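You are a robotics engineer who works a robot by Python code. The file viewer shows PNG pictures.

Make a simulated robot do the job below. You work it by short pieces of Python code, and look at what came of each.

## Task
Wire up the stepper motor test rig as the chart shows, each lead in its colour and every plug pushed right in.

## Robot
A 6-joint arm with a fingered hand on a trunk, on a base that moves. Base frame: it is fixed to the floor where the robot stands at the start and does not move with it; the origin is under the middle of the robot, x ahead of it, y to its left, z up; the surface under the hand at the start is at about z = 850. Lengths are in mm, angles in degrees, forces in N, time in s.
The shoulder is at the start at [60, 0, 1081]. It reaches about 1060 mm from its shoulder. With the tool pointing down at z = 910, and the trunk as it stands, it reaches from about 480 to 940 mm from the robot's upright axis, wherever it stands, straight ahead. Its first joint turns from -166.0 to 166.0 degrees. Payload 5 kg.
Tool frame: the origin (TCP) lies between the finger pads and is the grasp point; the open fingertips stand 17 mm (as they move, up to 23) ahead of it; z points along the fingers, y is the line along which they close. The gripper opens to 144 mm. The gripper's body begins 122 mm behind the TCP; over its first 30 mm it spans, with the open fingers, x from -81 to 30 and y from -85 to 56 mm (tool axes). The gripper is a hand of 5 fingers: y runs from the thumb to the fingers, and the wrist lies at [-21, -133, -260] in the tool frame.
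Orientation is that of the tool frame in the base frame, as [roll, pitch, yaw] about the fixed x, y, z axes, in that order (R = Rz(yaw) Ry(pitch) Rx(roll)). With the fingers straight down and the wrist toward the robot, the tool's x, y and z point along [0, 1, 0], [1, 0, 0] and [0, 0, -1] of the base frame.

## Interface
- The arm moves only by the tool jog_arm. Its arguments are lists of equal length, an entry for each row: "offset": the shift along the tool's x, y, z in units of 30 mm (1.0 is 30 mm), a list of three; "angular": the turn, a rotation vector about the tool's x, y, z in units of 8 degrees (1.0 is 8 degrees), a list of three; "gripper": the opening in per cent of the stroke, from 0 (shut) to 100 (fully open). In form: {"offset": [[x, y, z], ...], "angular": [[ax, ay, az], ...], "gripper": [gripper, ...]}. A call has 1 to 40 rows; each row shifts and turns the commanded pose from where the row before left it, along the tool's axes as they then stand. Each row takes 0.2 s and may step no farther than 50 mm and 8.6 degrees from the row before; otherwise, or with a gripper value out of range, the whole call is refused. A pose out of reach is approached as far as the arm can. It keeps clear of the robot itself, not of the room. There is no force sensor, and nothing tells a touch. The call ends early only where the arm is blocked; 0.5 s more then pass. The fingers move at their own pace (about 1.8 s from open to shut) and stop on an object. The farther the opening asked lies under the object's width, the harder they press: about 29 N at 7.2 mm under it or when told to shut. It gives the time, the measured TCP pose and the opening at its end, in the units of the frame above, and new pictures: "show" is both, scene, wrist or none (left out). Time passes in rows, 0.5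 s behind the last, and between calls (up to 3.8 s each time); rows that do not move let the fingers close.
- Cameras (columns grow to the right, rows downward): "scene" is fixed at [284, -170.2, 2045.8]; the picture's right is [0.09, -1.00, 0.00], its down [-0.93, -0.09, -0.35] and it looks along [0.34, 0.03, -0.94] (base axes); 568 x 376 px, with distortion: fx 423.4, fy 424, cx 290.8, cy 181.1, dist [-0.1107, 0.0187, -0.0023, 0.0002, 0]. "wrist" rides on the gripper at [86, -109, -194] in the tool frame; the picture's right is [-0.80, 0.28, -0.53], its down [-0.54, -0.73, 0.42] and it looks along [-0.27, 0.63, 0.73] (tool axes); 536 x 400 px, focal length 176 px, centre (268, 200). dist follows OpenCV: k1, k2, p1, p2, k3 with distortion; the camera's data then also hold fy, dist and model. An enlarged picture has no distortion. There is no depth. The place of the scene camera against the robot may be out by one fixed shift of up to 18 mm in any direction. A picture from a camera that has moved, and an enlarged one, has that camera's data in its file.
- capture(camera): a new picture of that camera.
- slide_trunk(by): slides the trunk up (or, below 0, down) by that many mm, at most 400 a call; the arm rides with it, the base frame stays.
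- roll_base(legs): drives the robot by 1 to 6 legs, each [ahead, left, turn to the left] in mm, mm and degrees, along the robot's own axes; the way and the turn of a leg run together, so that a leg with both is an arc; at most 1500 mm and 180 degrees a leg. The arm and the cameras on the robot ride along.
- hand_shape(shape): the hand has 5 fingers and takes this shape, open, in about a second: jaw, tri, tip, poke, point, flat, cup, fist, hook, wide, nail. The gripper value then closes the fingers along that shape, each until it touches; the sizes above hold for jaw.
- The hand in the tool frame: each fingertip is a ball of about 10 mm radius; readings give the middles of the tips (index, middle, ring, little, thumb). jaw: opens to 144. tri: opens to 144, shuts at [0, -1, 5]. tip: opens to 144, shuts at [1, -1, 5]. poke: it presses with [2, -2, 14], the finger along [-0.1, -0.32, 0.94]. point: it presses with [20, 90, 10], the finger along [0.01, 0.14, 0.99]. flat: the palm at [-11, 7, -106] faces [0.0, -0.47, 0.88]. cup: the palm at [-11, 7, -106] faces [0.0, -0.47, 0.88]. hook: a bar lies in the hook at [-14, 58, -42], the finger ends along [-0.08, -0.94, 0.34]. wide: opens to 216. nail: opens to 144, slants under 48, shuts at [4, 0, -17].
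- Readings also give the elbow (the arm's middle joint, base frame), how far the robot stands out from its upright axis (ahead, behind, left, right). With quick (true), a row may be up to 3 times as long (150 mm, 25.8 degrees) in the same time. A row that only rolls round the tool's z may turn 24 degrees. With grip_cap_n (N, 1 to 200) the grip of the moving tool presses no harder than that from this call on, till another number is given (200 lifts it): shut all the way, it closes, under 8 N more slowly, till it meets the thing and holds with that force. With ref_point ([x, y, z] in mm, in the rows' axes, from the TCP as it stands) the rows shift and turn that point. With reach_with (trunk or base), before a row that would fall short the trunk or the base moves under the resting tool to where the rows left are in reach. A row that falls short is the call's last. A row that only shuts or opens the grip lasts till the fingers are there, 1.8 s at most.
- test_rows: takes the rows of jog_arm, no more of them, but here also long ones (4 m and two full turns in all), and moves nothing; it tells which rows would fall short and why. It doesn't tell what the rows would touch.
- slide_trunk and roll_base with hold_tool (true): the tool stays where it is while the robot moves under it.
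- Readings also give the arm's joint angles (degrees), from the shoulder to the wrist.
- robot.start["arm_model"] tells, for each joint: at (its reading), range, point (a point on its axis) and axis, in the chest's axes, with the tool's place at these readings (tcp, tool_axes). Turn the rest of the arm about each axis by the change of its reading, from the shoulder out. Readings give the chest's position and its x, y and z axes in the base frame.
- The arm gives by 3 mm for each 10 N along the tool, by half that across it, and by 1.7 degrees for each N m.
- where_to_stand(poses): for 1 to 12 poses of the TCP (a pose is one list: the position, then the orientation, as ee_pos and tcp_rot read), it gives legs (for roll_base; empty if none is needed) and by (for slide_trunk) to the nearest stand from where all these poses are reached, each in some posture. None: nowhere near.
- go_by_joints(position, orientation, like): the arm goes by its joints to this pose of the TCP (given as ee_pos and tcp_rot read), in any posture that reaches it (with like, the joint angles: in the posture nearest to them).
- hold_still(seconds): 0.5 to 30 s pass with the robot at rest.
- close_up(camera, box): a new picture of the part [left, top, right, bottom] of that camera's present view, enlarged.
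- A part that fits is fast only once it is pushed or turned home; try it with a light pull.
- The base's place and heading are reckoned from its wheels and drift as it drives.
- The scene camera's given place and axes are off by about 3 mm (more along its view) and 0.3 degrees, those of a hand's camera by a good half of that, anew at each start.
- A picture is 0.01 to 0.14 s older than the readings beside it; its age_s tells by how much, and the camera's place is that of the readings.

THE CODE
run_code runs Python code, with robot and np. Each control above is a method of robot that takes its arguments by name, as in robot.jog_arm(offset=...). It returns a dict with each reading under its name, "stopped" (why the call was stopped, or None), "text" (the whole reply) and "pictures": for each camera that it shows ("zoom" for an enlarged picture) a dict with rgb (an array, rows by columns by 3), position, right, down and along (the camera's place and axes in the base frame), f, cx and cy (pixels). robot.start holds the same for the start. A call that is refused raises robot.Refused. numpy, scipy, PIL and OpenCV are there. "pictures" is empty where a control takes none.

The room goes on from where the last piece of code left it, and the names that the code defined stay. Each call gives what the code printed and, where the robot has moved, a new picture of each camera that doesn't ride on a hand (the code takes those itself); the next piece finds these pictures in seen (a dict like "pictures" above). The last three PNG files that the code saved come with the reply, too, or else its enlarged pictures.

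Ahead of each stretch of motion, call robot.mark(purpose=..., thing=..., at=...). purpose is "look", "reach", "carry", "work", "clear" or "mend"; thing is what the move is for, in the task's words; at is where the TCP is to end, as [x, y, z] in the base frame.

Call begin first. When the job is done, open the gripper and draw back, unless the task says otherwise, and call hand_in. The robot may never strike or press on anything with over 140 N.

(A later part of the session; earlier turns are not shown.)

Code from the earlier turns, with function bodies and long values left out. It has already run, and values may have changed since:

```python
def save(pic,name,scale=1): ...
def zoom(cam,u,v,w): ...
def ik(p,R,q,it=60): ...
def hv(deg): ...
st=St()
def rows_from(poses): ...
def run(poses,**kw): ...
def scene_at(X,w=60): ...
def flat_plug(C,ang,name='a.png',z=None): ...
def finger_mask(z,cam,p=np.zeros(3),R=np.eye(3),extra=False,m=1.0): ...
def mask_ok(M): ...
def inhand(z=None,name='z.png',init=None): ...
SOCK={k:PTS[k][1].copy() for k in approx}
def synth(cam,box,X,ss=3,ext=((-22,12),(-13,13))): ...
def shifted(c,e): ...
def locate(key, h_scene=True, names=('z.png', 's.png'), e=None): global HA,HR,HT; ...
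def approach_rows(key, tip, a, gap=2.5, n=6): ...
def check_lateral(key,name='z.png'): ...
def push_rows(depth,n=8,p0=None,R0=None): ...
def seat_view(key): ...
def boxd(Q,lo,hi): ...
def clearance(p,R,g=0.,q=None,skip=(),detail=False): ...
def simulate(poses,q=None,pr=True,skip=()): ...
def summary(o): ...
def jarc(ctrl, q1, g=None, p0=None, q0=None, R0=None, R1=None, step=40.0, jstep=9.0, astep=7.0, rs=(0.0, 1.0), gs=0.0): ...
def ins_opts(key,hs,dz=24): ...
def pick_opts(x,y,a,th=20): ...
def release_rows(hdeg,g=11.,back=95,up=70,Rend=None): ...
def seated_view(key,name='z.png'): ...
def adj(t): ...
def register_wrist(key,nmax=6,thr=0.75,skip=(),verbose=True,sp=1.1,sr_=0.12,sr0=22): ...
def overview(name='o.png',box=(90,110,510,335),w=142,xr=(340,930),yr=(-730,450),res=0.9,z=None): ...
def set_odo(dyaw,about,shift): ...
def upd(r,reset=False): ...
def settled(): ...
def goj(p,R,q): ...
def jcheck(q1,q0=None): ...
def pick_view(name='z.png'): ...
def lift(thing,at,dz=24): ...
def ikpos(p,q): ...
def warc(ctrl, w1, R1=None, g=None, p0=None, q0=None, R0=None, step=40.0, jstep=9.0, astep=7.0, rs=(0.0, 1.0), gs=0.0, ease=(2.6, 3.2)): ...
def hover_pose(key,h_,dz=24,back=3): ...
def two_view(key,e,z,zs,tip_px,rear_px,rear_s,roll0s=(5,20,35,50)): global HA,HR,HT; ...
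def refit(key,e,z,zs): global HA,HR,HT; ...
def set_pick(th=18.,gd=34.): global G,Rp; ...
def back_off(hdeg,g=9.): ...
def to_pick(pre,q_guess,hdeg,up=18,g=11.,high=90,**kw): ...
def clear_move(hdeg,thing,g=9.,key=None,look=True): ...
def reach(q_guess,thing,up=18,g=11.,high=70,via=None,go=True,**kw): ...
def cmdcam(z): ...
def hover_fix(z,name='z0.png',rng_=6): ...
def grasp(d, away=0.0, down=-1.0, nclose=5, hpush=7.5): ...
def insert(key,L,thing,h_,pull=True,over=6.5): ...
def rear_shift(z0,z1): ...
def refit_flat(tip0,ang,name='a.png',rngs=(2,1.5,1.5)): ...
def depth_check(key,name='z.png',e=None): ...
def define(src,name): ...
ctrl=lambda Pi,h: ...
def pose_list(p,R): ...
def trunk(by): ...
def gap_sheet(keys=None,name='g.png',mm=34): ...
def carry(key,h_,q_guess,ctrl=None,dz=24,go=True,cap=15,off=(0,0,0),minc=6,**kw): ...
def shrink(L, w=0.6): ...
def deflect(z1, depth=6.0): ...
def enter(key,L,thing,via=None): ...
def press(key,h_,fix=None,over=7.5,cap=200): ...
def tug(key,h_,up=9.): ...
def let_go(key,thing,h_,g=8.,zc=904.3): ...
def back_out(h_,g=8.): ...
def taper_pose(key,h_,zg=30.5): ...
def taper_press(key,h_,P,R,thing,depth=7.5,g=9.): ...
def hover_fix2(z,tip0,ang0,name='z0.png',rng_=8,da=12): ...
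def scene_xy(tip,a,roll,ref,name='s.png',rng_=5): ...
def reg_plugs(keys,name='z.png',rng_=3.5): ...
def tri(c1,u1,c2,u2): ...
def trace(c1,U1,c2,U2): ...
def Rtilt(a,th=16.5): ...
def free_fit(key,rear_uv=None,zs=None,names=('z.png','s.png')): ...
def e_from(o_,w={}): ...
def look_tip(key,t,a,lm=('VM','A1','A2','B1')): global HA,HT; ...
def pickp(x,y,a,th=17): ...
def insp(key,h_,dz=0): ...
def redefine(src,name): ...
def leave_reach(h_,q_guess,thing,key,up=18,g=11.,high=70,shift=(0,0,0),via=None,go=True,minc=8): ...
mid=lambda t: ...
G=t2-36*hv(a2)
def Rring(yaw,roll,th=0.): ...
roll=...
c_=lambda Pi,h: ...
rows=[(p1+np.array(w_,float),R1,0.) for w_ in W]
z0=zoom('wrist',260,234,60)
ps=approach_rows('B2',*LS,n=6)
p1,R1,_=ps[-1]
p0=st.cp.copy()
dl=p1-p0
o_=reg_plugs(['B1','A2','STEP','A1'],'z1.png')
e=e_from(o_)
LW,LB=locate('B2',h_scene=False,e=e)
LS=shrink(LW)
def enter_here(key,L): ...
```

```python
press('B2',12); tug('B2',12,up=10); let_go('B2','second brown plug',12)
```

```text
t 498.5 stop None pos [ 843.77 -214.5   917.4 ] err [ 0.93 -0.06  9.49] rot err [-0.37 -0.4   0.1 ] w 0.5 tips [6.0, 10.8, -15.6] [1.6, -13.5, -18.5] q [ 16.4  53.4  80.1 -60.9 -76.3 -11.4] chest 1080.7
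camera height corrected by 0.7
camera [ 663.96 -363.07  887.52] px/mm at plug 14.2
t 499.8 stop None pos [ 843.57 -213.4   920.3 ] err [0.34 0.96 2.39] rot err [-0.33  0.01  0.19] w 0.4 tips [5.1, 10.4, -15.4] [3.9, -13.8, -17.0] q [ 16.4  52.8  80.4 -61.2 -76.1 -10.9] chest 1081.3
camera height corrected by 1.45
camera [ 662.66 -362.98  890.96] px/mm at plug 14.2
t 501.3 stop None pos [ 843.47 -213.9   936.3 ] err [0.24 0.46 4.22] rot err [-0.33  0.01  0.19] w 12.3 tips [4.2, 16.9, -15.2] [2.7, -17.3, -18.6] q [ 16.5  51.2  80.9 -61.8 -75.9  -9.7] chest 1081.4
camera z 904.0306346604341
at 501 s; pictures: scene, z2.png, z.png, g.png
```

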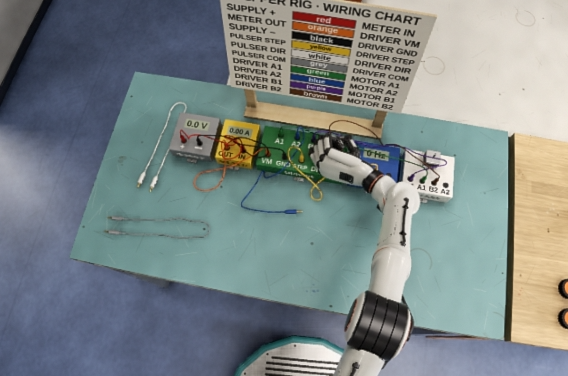

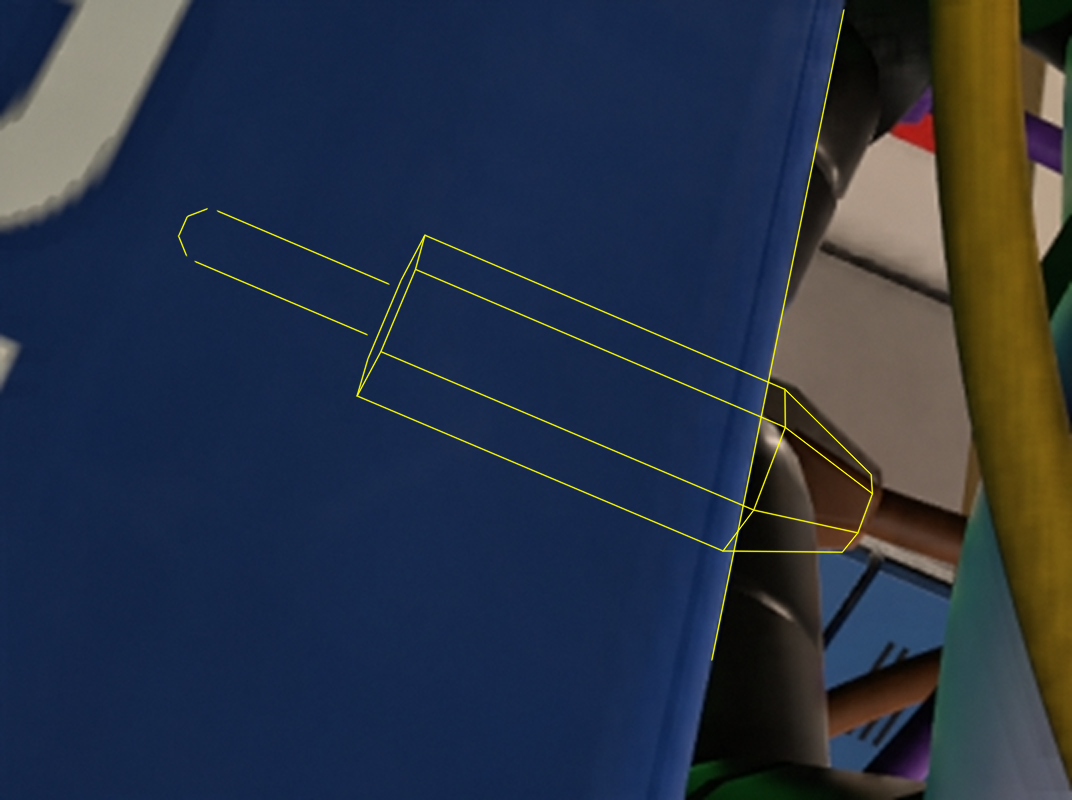

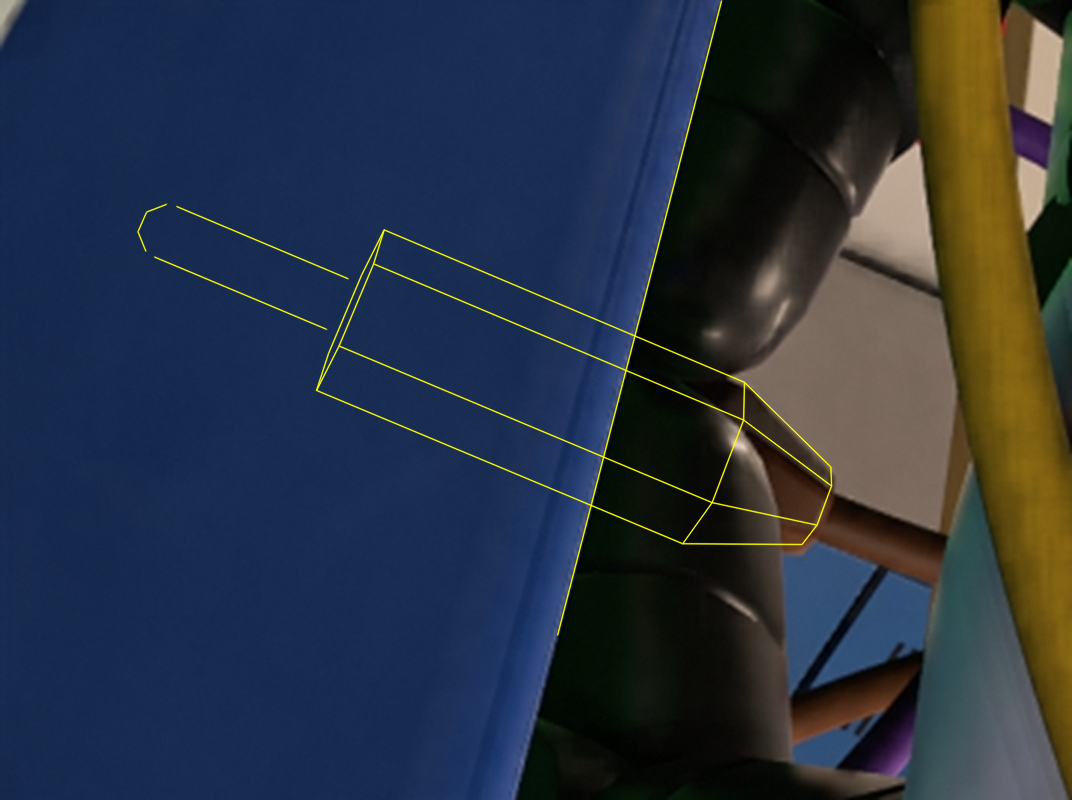

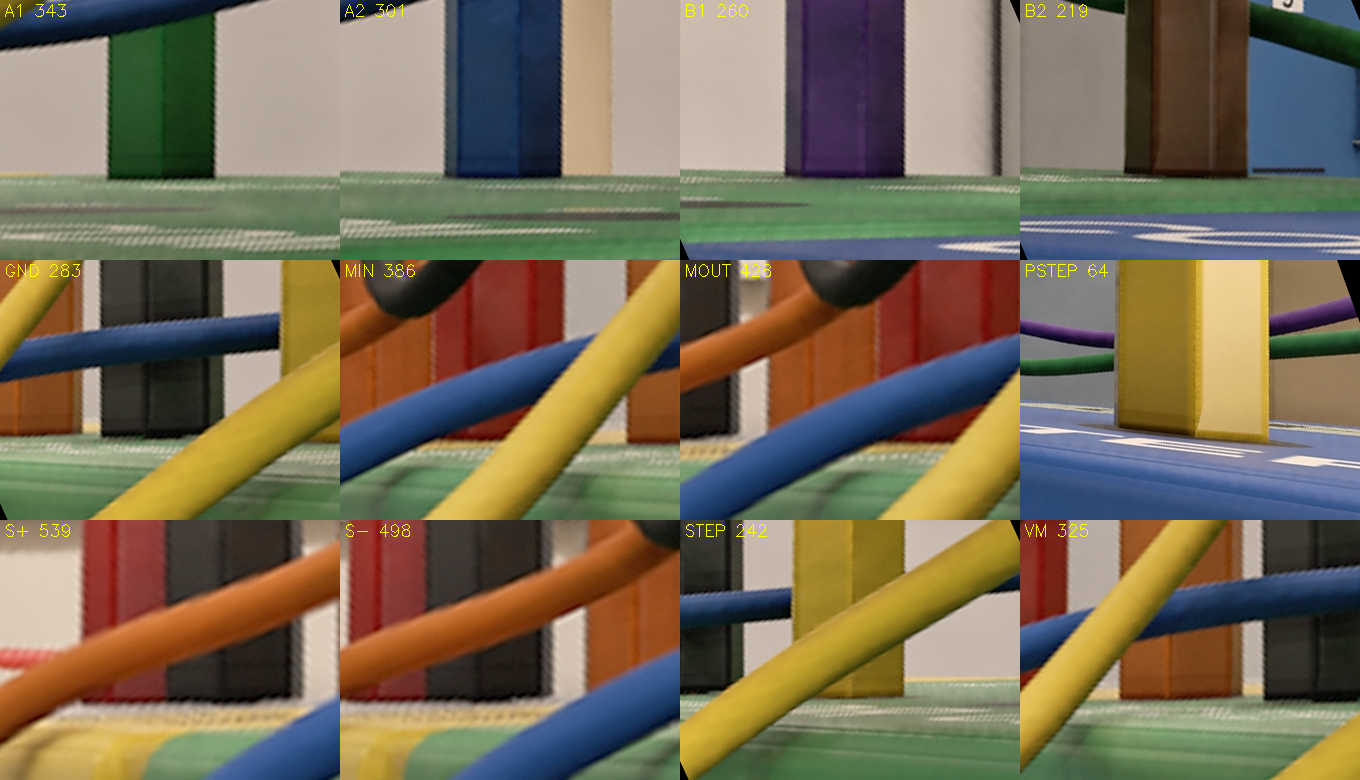

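```python
ftip,fang,froll=flat_plug((627,-120),-82); set_pick(th=17,gd=36.5); pick_opts(G[0],G[1],fang,17)
leave_reach(12,[-14,62,52,-140,-130,62],'blue plug','B2',via=st.cp+[-110,-10,110],go=False)
```

```text
tip [ 629.23 -151.71  856.46] ang -83.3 roll 59.1
pick [[-17, 71, 35, -126, -150, 77], [-17, 71, 35, -70, 150, 133]]
{'ok': True, 'n': 25, 'maxstep': np.float64(7.5), 'travel': 106, 'sv': 16, 'clr': [(21, 'B1'), (31, 'boxes'), (64, 'STEP'), (81, 'boxes'), (85, 'boxes'), (85, 'boxes'), (83, 'boxes'), (79, 'boxes'), (74, 'boxes'), (67, 'boxes'), (60, 'boxes'), (50, 'bench'), (18, 'bench')], 'q': array([ -17.,   70.,   35., -122., -154.,   81.])}
NOT RUN [[837.0, -216.0, 933.0], [825.0, -218.0, 935.0], [807.0, -222.0, 943.0], [788.0, -221.0, 964.0], [767.0, -215.0, 980.0], [751.0, -208.0, 987.0], [737.0, -201.0, 990.0], [725.0, -195.0, 991.0], [714.0, -188.0, 990.0], [705.0, -182.0, 988.0], [697.0, -176.0, 985.0], [689.0, -171.0, 982.0], [682.0, -165.0, 978.0], [675.0, -160.0, 973.0], [668.0, -155.0, 968.0], [662.0, -150.0, 962.0], [656.0, -145.0, 955.0], [651.0, -141.0, 948.0], [646.0, -136.0, 940.0], [641.0, -132.0, 931.0], [636.0, -127.0, 921.0], [632.0, -124.0, 909.0], [628.0, -120.0, 895.0], [625.0, -117.0, 874.0], [625.0, -117.0, 863.0]]
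at 501 s; pictures: a.png
```

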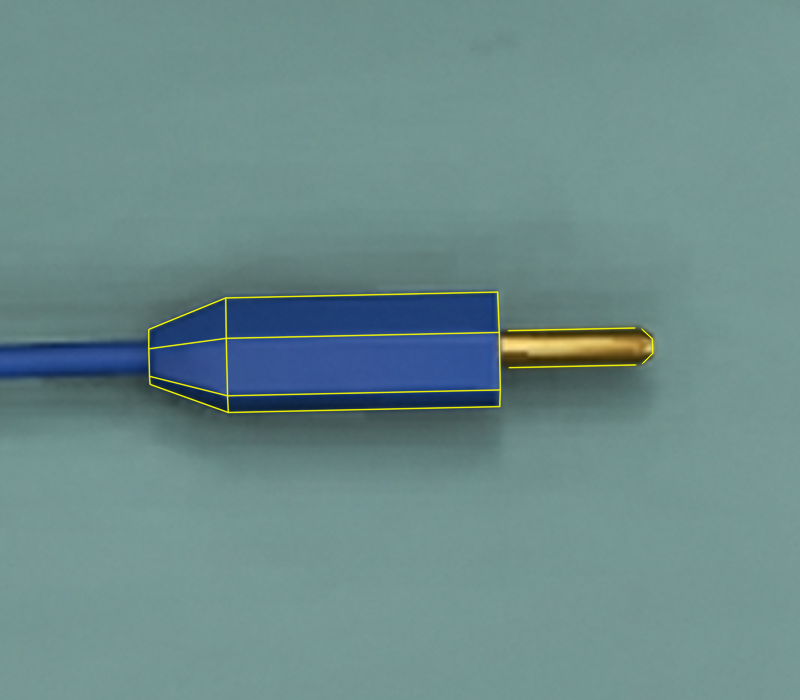

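```python
tx=robot.test_rows(**rows_from(st.ps))['text']; print(tx[:150])
if 'every row is in reach' in tx and leave_reach(12,[-14,62,52,-140,-130,62],'blue plug','B2',via=st.cp+[-110,-10,110]):
    z=pick_view(); d=hover_fix(z); save(zoom('wrist',262,250,260),'w.png',2)
```

```text
every row is in reach
fingertips at the last pose, as now bent (base frame): [[604.0, -116.0, 880.0], [624.0, -83.0, 926.0], [624.0, -56.0, 930.0], [6
{'ok': True, 'n': 25, 'maxstep': np.float64(7.5), 'travel': 106, 'sv': 16, 'clr': [(21, 'B1'), (31, 'boxes'), (64, 'STEP'), (81, 'boxes'), (85, 'boxes'), (85, 'boxes'), (83, 'boxes'), (79, 'boxes'), (74, 'boxes'), (67, 'boxes'), (60, 'boxes'), (50, 'bench'), (18, 'bench')], 'q': array([ -17.,   70.,   35., -122., -154.,   81.])}
t 506.9 stop None pos [ 622.86 -115.69  863.9 ] err [-1.8   1.24  1.08] rot err [-0.5  -0.06  0.11] w 15.0 tips [4.3, 17.9, -16.4] [3.5, -19.0, -18.6] q [ -16.5   68.4   36.3 -123.9 -153.    79.6] chest 1080.9
plug seen off by [ 3.1  -0.93  0.  ]
at 507 s; pictures: scene, z.png, z0.png, w.png
```

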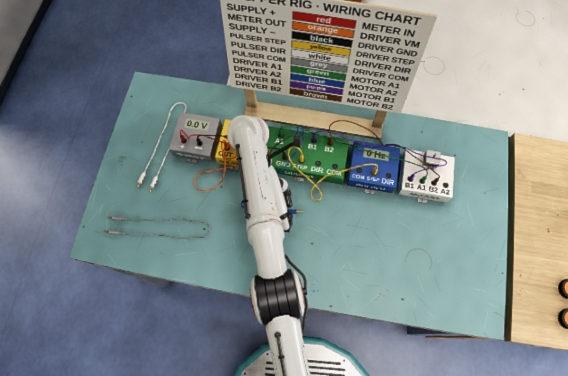

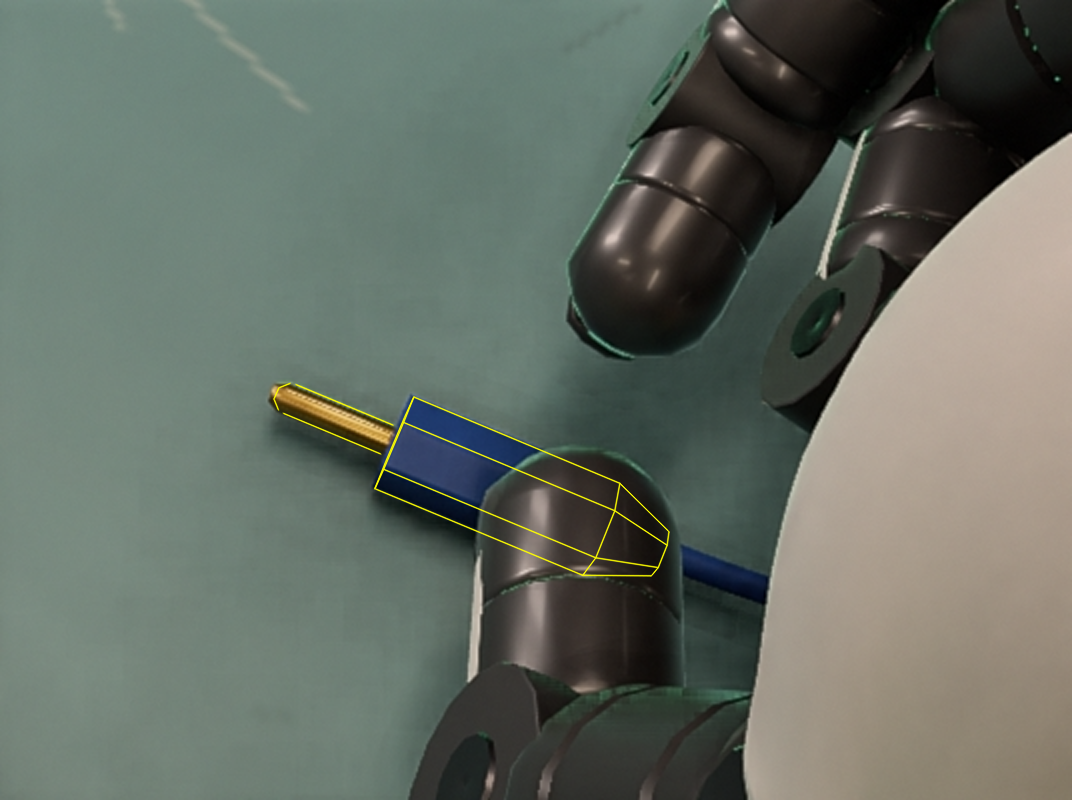

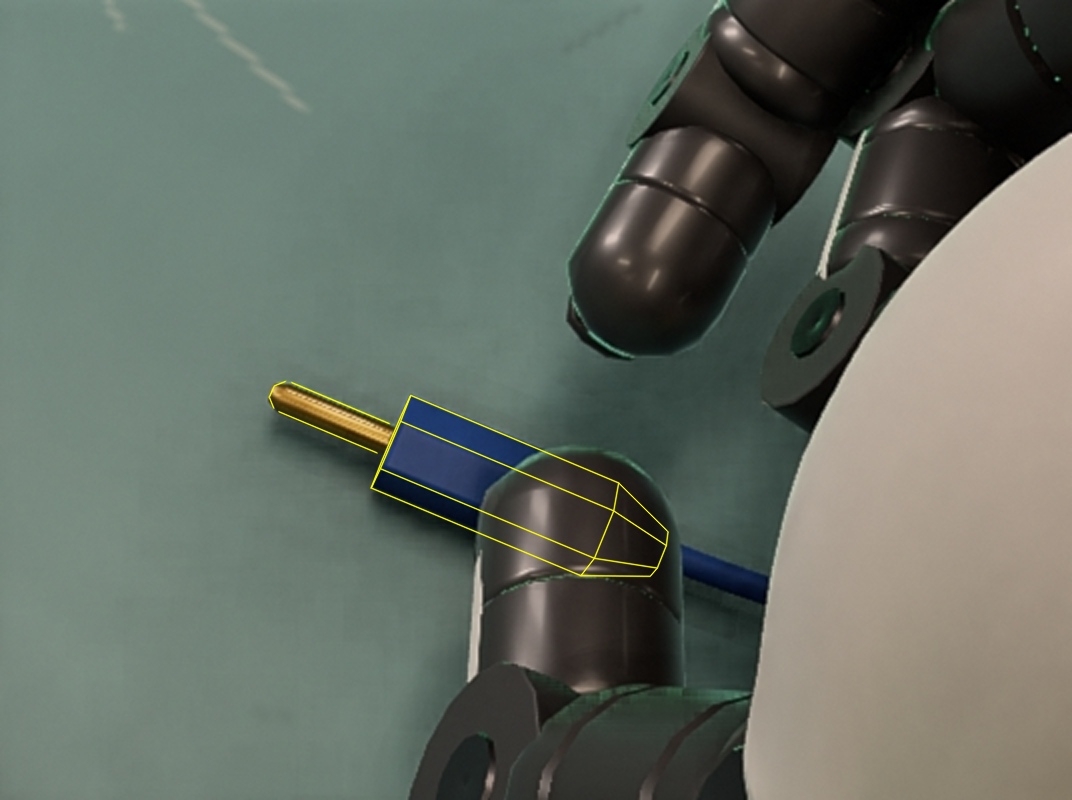

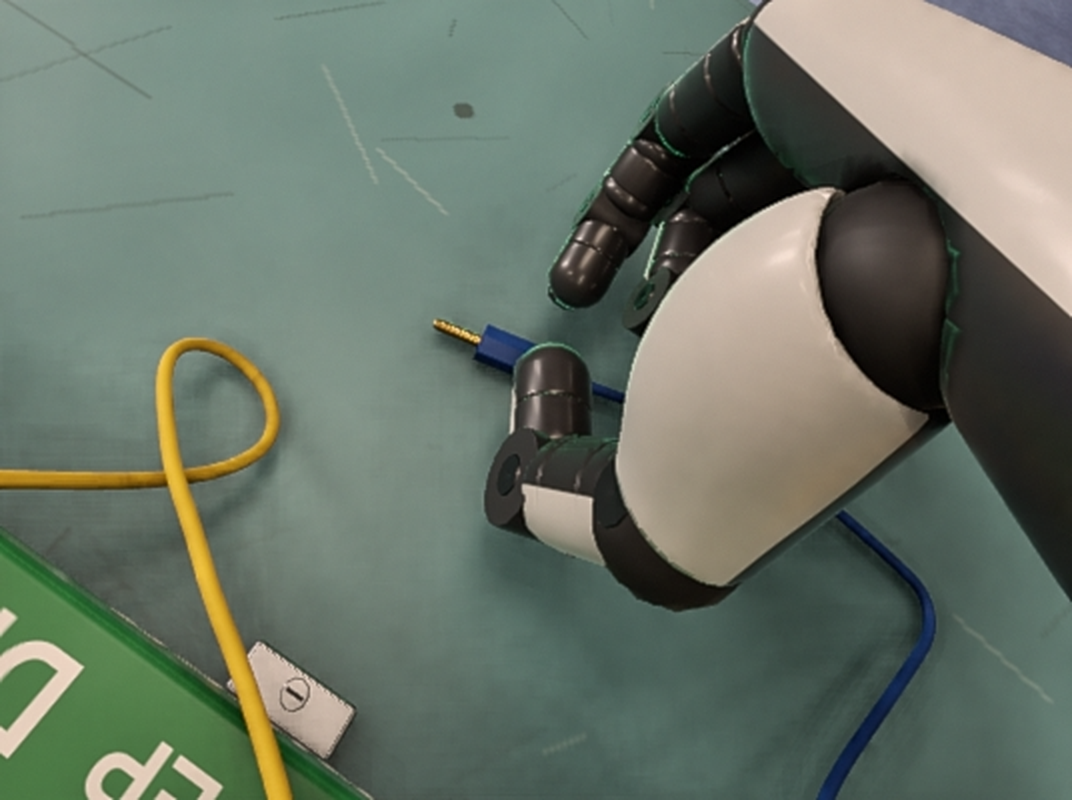

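```python
grasp(d,down=-1.2); lift('blue plug',SOCK['mA2']+[0,0,55]); HT,HA,HR=inhand()
save(scene_at([770,-150,915],90),'s.png',2)
for h_ in (5,10,15):
    Pi,Ri=hover_pose('mA2',h_); P_=Pi+hv(h_)*3+[0,0,-41]; q=ik(P_-st.ch,Ri,[45,62,61,-69,-100,8])[0]; print(h_,np.round(q),clearance(P_,Ri,0,q,detail=True))
```

```text
t 510.4 stop None pos [ 626.97 -117.28  845.8 ] err [-0.8   0.59  2.18] rot err [-0.39 -0.14  0.24] w 3.1 tips [5.2, 11.3, -16.1] [3.0, -14.4, -17.7] q [ -16.3   71.1   34.  -124.8 -151.9   78.5] chest 1080.9
t 511.4 stop None pos [ 627.37 -117.98  869.3 ] err [-0.39 -0.11  1.68] rot err [-0.37 -0.24  0.27] w 3.0 tips [5.2, 11.3, -16.1] [3.0, -14.4, -17.7] q [ -16.3   69.5   33.4 -119.8 -157.8   83.3] chest 1080.9
in hand: score 2541 tip [36.08  0.4   1.86] a [0.953, 0.028, 0.303] theta 17.6 roll 27.8 grip at 33.4
5 [ 45.  61.  63. -72. -96.   6.] {'boxes': (np.float64(7.9), 6), 'mB2': (np.float64(5.7), 7)}
10 [  45.   65.   55.  -72. -103.   12.] {'boxes': (np.float64(7.9), 6), 'mB2': (np.float64(8.6), 7)}
15 [  45.   71.   44.  -71. -111.   19.] {'boxes': (np.float64(7.9), 6), 'mB2': (np.float64(11.5), 7)}
at 511 s; pictures: scene, z1.png, z.png, s.png
```

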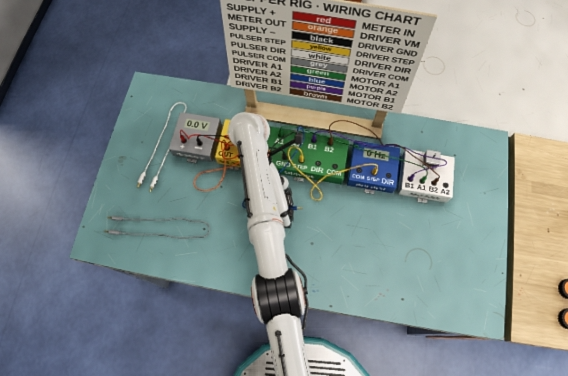

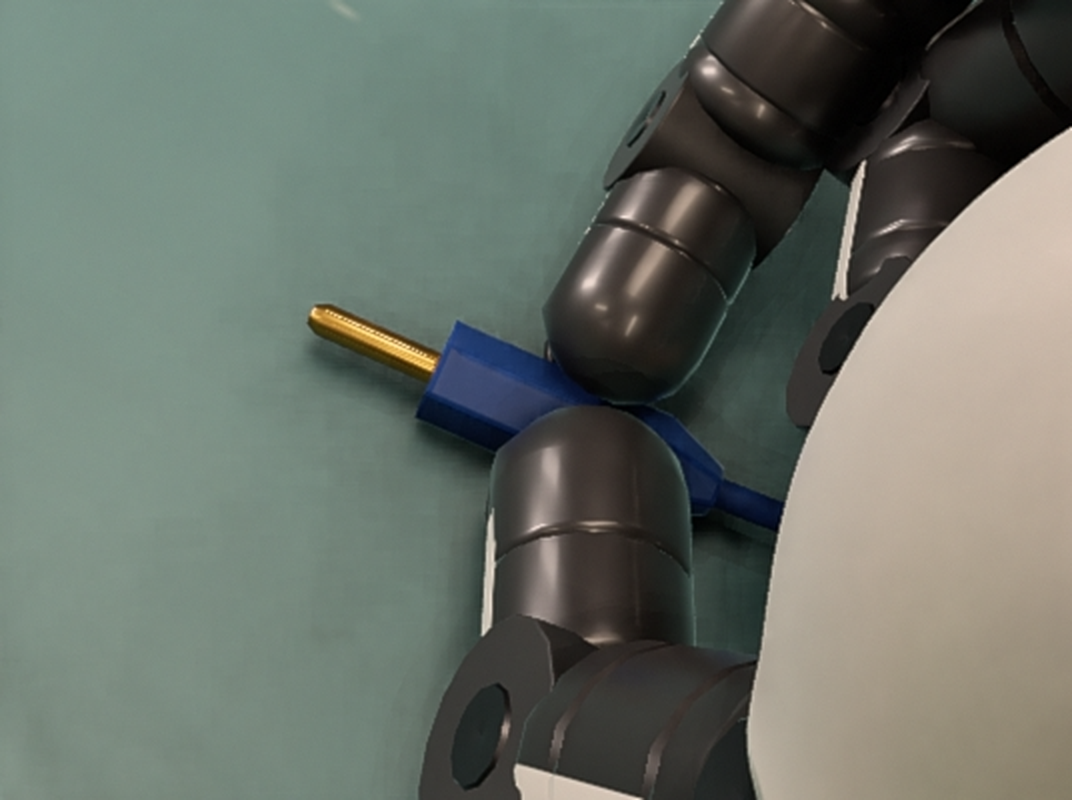

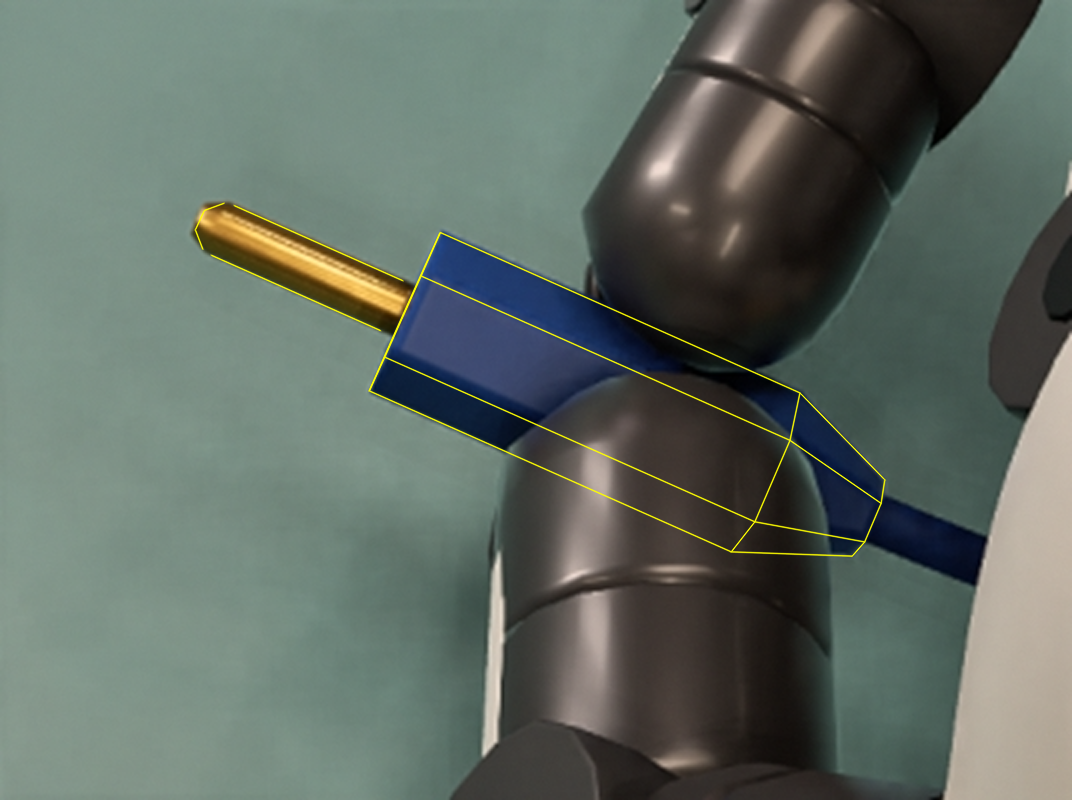

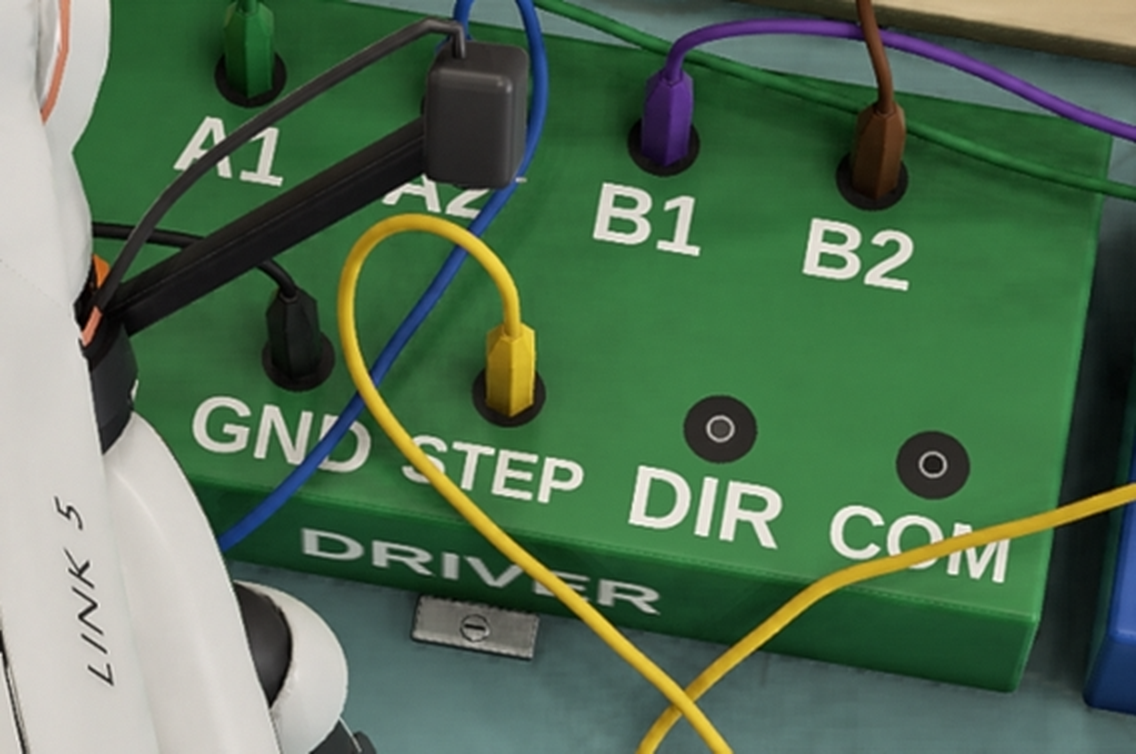

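```python
import inspect
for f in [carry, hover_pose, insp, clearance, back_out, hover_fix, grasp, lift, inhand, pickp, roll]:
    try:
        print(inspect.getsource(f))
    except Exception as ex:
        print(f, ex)
ts=overview('o.png')
print(st.cp, st.q, st.ch, st.g)
```

```text
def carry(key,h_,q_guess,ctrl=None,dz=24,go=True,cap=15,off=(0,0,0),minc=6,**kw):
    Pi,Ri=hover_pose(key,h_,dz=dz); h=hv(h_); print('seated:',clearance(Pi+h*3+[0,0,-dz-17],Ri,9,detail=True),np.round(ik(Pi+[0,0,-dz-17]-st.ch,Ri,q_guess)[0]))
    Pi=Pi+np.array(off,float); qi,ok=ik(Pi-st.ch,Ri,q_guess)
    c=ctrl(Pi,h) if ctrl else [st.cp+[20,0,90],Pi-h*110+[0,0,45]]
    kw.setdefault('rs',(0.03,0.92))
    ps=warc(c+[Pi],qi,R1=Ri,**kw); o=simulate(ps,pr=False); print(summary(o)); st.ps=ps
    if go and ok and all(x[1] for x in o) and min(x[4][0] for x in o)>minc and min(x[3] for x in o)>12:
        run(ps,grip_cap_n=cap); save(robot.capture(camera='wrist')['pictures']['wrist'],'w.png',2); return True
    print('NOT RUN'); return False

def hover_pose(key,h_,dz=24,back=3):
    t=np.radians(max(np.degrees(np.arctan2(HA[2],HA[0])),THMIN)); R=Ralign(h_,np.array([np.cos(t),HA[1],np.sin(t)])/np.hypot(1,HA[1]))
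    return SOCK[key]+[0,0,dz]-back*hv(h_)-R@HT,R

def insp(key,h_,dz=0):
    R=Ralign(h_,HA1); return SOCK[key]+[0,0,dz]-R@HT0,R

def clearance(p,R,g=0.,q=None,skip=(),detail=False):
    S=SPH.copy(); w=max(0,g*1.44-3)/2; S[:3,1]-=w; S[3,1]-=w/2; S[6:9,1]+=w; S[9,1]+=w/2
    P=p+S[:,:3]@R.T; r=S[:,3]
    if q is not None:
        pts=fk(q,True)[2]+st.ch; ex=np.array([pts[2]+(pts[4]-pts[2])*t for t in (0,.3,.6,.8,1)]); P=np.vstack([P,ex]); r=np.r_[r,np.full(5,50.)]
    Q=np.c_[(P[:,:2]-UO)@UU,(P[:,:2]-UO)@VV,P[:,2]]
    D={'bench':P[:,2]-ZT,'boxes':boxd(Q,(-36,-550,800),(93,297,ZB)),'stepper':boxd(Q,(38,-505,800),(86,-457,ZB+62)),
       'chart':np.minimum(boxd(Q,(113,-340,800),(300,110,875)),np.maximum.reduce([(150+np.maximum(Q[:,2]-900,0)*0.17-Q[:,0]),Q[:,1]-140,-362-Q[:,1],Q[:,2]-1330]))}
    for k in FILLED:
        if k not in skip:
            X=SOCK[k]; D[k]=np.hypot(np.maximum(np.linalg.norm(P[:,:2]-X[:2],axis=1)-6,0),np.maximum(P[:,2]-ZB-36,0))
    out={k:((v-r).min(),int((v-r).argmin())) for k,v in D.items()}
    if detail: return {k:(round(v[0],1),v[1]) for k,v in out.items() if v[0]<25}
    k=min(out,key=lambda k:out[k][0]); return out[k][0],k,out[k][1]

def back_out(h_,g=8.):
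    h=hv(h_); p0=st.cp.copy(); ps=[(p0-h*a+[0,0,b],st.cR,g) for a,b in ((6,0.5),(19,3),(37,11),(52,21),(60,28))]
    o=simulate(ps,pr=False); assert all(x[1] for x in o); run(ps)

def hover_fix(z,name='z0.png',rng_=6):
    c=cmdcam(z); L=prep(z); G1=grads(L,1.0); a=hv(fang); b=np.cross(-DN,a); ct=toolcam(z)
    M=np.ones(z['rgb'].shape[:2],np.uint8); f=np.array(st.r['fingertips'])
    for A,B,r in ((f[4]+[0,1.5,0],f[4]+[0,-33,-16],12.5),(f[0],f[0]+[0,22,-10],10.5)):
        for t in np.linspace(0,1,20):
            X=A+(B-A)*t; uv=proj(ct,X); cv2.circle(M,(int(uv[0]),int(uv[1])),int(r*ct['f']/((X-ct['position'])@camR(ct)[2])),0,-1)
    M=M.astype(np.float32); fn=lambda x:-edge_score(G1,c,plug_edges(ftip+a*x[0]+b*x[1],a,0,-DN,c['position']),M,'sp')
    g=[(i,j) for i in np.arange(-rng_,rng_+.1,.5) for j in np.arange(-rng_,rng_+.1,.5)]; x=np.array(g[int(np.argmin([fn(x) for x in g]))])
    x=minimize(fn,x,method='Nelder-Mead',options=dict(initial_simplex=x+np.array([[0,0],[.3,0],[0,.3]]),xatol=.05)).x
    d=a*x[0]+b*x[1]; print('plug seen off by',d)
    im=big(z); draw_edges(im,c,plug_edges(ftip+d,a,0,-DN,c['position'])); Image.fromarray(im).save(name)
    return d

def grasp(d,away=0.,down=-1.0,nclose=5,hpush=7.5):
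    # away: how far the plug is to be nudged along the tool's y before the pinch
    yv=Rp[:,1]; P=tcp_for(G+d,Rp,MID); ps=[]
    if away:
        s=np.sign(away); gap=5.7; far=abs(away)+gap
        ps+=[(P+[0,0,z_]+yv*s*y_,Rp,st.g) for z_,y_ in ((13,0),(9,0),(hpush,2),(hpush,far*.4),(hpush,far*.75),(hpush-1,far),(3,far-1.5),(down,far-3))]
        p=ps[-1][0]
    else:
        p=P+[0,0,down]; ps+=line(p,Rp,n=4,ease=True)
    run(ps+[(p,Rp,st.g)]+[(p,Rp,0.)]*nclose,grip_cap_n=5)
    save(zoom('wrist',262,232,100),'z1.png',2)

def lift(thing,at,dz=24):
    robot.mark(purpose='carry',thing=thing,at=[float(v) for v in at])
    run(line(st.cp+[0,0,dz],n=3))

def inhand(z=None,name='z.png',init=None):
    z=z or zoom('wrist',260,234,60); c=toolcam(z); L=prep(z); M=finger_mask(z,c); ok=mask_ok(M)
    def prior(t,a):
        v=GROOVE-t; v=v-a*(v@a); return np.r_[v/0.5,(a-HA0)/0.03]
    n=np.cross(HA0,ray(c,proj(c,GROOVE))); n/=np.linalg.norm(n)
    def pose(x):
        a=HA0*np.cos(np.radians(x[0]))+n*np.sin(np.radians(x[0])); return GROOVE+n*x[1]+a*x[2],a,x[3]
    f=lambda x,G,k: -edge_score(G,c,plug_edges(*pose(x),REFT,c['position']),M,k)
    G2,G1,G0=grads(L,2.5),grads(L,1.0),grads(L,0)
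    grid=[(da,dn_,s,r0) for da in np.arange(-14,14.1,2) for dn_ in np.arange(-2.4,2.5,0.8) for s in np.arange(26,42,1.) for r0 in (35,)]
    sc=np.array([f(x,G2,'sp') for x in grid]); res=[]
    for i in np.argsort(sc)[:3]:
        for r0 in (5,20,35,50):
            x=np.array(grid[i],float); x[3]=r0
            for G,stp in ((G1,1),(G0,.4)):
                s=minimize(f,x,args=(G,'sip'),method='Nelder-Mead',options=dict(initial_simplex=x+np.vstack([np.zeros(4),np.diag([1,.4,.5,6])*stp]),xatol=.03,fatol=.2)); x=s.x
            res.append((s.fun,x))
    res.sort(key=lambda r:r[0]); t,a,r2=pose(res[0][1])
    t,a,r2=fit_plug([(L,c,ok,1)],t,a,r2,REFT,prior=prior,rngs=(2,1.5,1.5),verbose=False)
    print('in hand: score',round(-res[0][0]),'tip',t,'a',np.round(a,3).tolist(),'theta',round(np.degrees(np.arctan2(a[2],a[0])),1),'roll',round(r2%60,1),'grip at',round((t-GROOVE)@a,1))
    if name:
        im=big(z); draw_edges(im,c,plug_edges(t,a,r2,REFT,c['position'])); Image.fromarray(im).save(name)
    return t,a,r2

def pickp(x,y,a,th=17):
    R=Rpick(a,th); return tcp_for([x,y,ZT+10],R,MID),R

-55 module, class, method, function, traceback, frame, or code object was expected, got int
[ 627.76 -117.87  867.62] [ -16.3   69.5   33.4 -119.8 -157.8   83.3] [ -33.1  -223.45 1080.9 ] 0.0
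at 511 s; pictures: o.png
```

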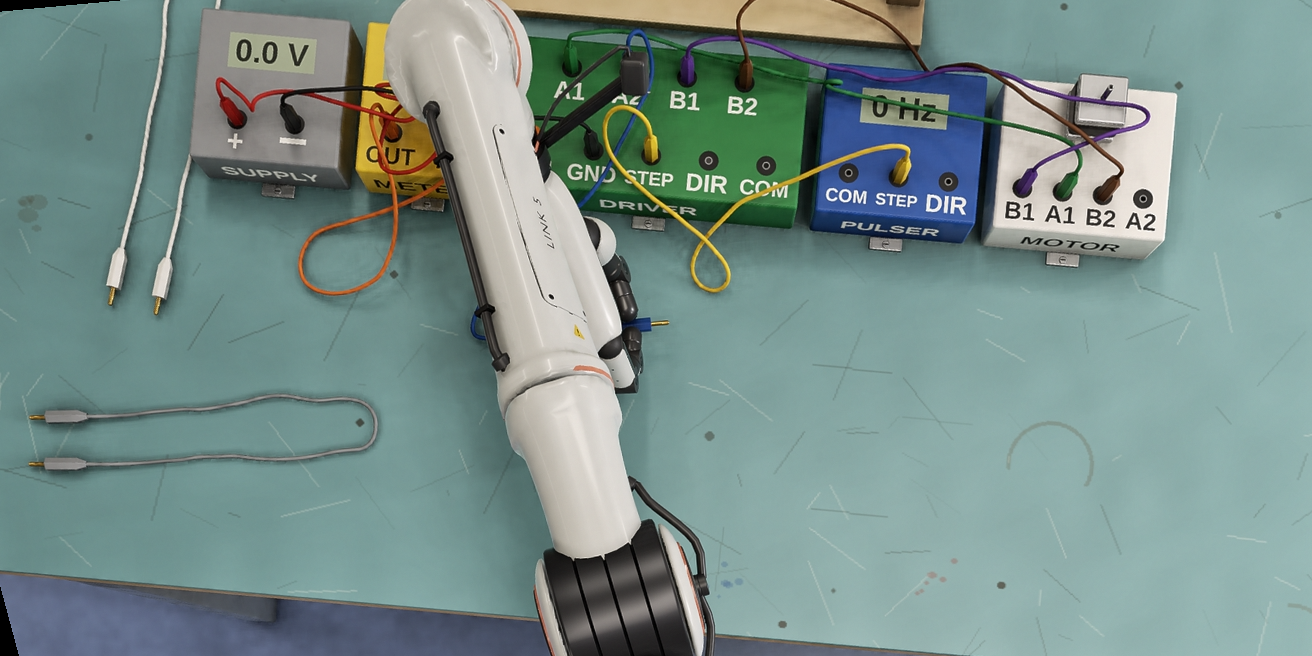

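```python
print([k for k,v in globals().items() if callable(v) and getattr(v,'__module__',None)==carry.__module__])
Pi,Ri=hover_pose('mA2',10); qi,ok=ik(Pi-st.ch,Ri,[45,65,55,-72,-103,12]); print(Pi,qi,ok)
A2t=SOCK['A2']+[0,0,37]
ctrl=[st.cp+[-10,40,260],np.array([640,40,1560.]),np.array([720,-330,1560.]),Pi+[10,-10,330],Pi+[-12,0,60],Pi]
ps=warc(ctrl,qi,R1=Ri,step=45,rs=(0.03,0.8)); o=simulate(ps,pr=False); print(summary(o))
for (p,R,g),x in zip(ps,o):
    rear=p+R@(HT-HA*52)
    print(np.round(p),np.round(x[0]),round(x[3]),round(x[4][0]),'d',round(np.linalg.norm(rear-A2t)),'ax',np.round(R@HA,2))
```

```text
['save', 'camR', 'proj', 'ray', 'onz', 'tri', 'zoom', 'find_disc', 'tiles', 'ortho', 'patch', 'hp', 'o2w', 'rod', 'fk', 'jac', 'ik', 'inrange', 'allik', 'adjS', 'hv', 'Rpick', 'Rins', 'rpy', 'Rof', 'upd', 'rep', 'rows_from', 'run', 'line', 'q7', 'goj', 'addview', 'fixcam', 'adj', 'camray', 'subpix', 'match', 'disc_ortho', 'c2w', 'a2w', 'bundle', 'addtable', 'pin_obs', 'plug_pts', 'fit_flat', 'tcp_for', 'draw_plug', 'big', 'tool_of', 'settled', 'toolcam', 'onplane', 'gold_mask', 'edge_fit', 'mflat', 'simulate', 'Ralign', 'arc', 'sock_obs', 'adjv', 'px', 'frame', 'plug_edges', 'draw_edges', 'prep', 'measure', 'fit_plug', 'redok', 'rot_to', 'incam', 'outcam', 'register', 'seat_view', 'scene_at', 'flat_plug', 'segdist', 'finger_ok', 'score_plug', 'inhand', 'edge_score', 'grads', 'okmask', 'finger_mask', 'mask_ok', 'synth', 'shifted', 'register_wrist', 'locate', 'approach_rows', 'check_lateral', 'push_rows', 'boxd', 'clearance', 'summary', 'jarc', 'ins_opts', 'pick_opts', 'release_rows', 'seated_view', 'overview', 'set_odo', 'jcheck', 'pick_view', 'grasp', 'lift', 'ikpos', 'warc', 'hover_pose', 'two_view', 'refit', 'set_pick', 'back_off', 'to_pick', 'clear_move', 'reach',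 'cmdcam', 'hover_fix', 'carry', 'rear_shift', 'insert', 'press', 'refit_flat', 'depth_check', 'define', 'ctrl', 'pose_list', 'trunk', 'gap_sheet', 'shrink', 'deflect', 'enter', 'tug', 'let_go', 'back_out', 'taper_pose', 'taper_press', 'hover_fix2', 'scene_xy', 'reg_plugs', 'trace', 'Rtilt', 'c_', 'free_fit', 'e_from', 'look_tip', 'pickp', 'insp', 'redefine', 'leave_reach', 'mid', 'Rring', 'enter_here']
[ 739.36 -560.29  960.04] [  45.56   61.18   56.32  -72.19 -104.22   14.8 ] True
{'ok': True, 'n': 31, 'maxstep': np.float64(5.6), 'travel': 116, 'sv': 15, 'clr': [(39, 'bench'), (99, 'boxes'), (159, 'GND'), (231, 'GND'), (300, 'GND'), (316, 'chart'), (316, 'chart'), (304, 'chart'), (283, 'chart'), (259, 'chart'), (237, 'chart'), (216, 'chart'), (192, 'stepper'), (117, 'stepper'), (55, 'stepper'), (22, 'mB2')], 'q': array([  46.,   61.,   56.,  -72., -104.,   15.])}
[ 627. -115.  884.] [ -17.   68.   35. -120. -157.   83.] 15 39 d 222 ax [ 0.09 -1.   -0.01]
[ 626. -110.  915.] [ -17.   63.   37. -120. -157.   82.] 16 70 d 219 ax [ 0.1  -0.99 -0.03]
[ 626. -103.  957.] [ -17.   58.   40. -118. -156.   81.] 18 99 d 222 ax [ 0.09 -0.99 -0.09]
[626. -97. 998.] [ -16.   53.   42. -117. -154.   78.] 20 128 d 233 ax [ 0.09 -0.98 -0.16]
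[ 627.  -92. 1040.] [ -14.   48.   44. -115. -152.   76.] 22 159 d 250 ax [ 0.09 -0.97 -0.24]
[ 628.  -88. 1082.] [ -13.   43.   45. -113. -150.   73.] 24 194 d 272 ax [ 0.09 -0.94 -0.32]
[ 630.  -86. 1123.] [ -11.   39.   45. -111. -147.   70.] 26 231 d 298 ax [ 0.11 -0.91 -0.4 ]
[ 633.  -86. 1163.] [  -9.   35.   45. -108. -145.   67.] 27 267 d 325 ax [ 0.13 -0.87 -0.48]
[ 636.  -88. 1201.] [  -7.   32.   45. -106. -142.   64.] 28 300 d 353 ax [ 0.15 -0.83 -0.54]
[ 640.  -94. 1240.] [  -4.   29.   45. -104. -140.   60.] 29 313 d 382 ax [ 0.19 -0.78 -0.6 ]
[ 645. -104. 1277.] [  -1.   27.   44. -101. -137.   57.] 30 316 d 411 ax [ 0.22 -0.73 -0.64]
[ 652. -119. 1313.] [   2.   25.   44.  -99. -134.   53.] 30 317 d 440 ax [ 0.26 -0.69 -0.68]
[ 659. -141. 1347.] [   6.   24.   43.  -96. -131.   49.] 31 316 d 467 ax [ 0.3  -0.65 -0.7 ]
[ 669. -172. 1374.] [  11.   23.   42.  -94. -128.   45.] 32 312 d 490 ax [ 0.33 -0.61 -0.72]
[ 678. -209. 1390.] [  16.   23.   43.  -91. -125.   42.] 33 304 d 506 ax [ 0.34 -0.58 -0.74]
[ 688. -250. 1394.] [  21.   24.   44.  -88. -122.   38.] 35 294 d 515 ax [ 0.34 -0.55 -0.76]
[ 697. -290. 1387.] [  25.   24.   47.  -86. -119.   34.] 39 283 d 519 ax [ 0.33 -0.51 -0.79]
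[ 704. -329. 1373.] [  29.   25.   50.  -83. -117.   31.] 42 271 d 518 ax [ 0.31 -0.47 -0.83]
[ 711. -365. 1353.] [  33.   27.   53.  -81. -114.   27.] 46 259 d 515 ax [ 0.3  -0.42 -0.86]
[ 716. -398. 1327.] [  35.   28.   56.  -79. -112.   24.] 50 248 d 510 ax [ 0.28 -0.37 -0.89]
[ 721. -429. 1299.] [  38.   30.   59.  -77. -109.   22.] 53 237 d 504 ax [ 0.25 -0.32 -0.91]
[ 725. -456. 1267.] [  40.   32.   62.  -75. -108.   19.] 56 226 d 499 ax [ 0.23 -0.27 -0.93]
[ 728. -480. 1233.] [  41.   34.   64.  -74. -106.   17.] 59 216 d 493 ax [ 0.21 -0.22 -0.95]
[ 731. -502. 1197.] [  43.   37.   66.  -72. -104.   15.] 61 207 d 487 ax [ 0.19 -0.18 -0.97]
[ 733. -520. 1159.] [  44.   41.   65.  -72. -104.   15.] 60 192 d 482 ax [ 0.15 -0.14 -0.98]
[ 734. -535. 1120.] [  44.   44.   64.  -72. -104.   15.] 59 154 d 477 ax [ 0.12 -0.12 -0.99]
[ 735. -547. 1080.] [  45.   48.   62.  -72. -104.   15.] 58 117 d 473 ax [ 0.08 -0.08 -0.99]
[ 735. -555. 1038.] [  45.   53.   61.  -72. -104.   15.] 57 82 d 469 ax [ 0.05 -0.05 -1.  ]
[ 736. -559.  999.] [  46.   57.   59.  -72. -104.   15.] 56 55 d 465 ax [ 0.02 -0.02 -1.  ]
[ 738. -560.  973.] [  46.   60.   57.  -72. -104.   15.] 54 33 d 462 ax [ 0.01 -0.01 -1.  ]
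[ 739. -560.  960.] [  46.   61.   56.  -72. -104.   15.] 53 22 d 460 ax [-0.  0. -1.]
at 511 s; pictures: none, as the robot has not moved
```

```python
ps=warc([st.cp+[-10,40,240],np.array([640,-20,1310.]),np.array([665,-125,1372.])],[-95,-130,48],step=45,rs=(0.05,1.0)); o=simulate(ps,pr=False); print(summary(o))
rear=ps[-1][0]+ps[-1][1]@(HT-HA*52); print(np.linalg.norm(rear-A2t))
assert all(x[1] for x in o)
robot.mark(purpose='carry',thing='blue lead to motor A2',at=(Pi+[0,0,-40]).tolist())
run(ps,grip_cap_n=15)
save(robot.capture(camera='wrist')['pictures']['wrist'],'w.png',2)
save(zoom('scene',290,165,100),'s.png',2)
ts=overview('o.png')
```

```text
{'ok': True, 'n': 16, 'maxstep': np.float64(5.3), 'travel': 53, 'sv': 15, 'clr': [(37, 'bench'), (94, 'boxes'), (149, 'GND'), (210, 'GND'), (274, 'GND'), (316, 'chart'), (322, 'chart'), (319, 'chart')], 'q': array([   6.,   25.,   40.,  -95., -130.,   48.])}
487.06426207385357
t 515.0 stop None pos [ 662.69 -124.87 1375.3 ] err [-2.31  0.13  3.3 ] rot err [-0.07 -0.03  0.57] w 1.8 tips [4.6, 10.8, -15.4] [4.4, -13.4, -17.4] q [   6.3   25.1   38.3  -93.8 -131.6   49.2] chest 1080.8
at 515 s; pictures: scene, w.png, s.png, o.png
```

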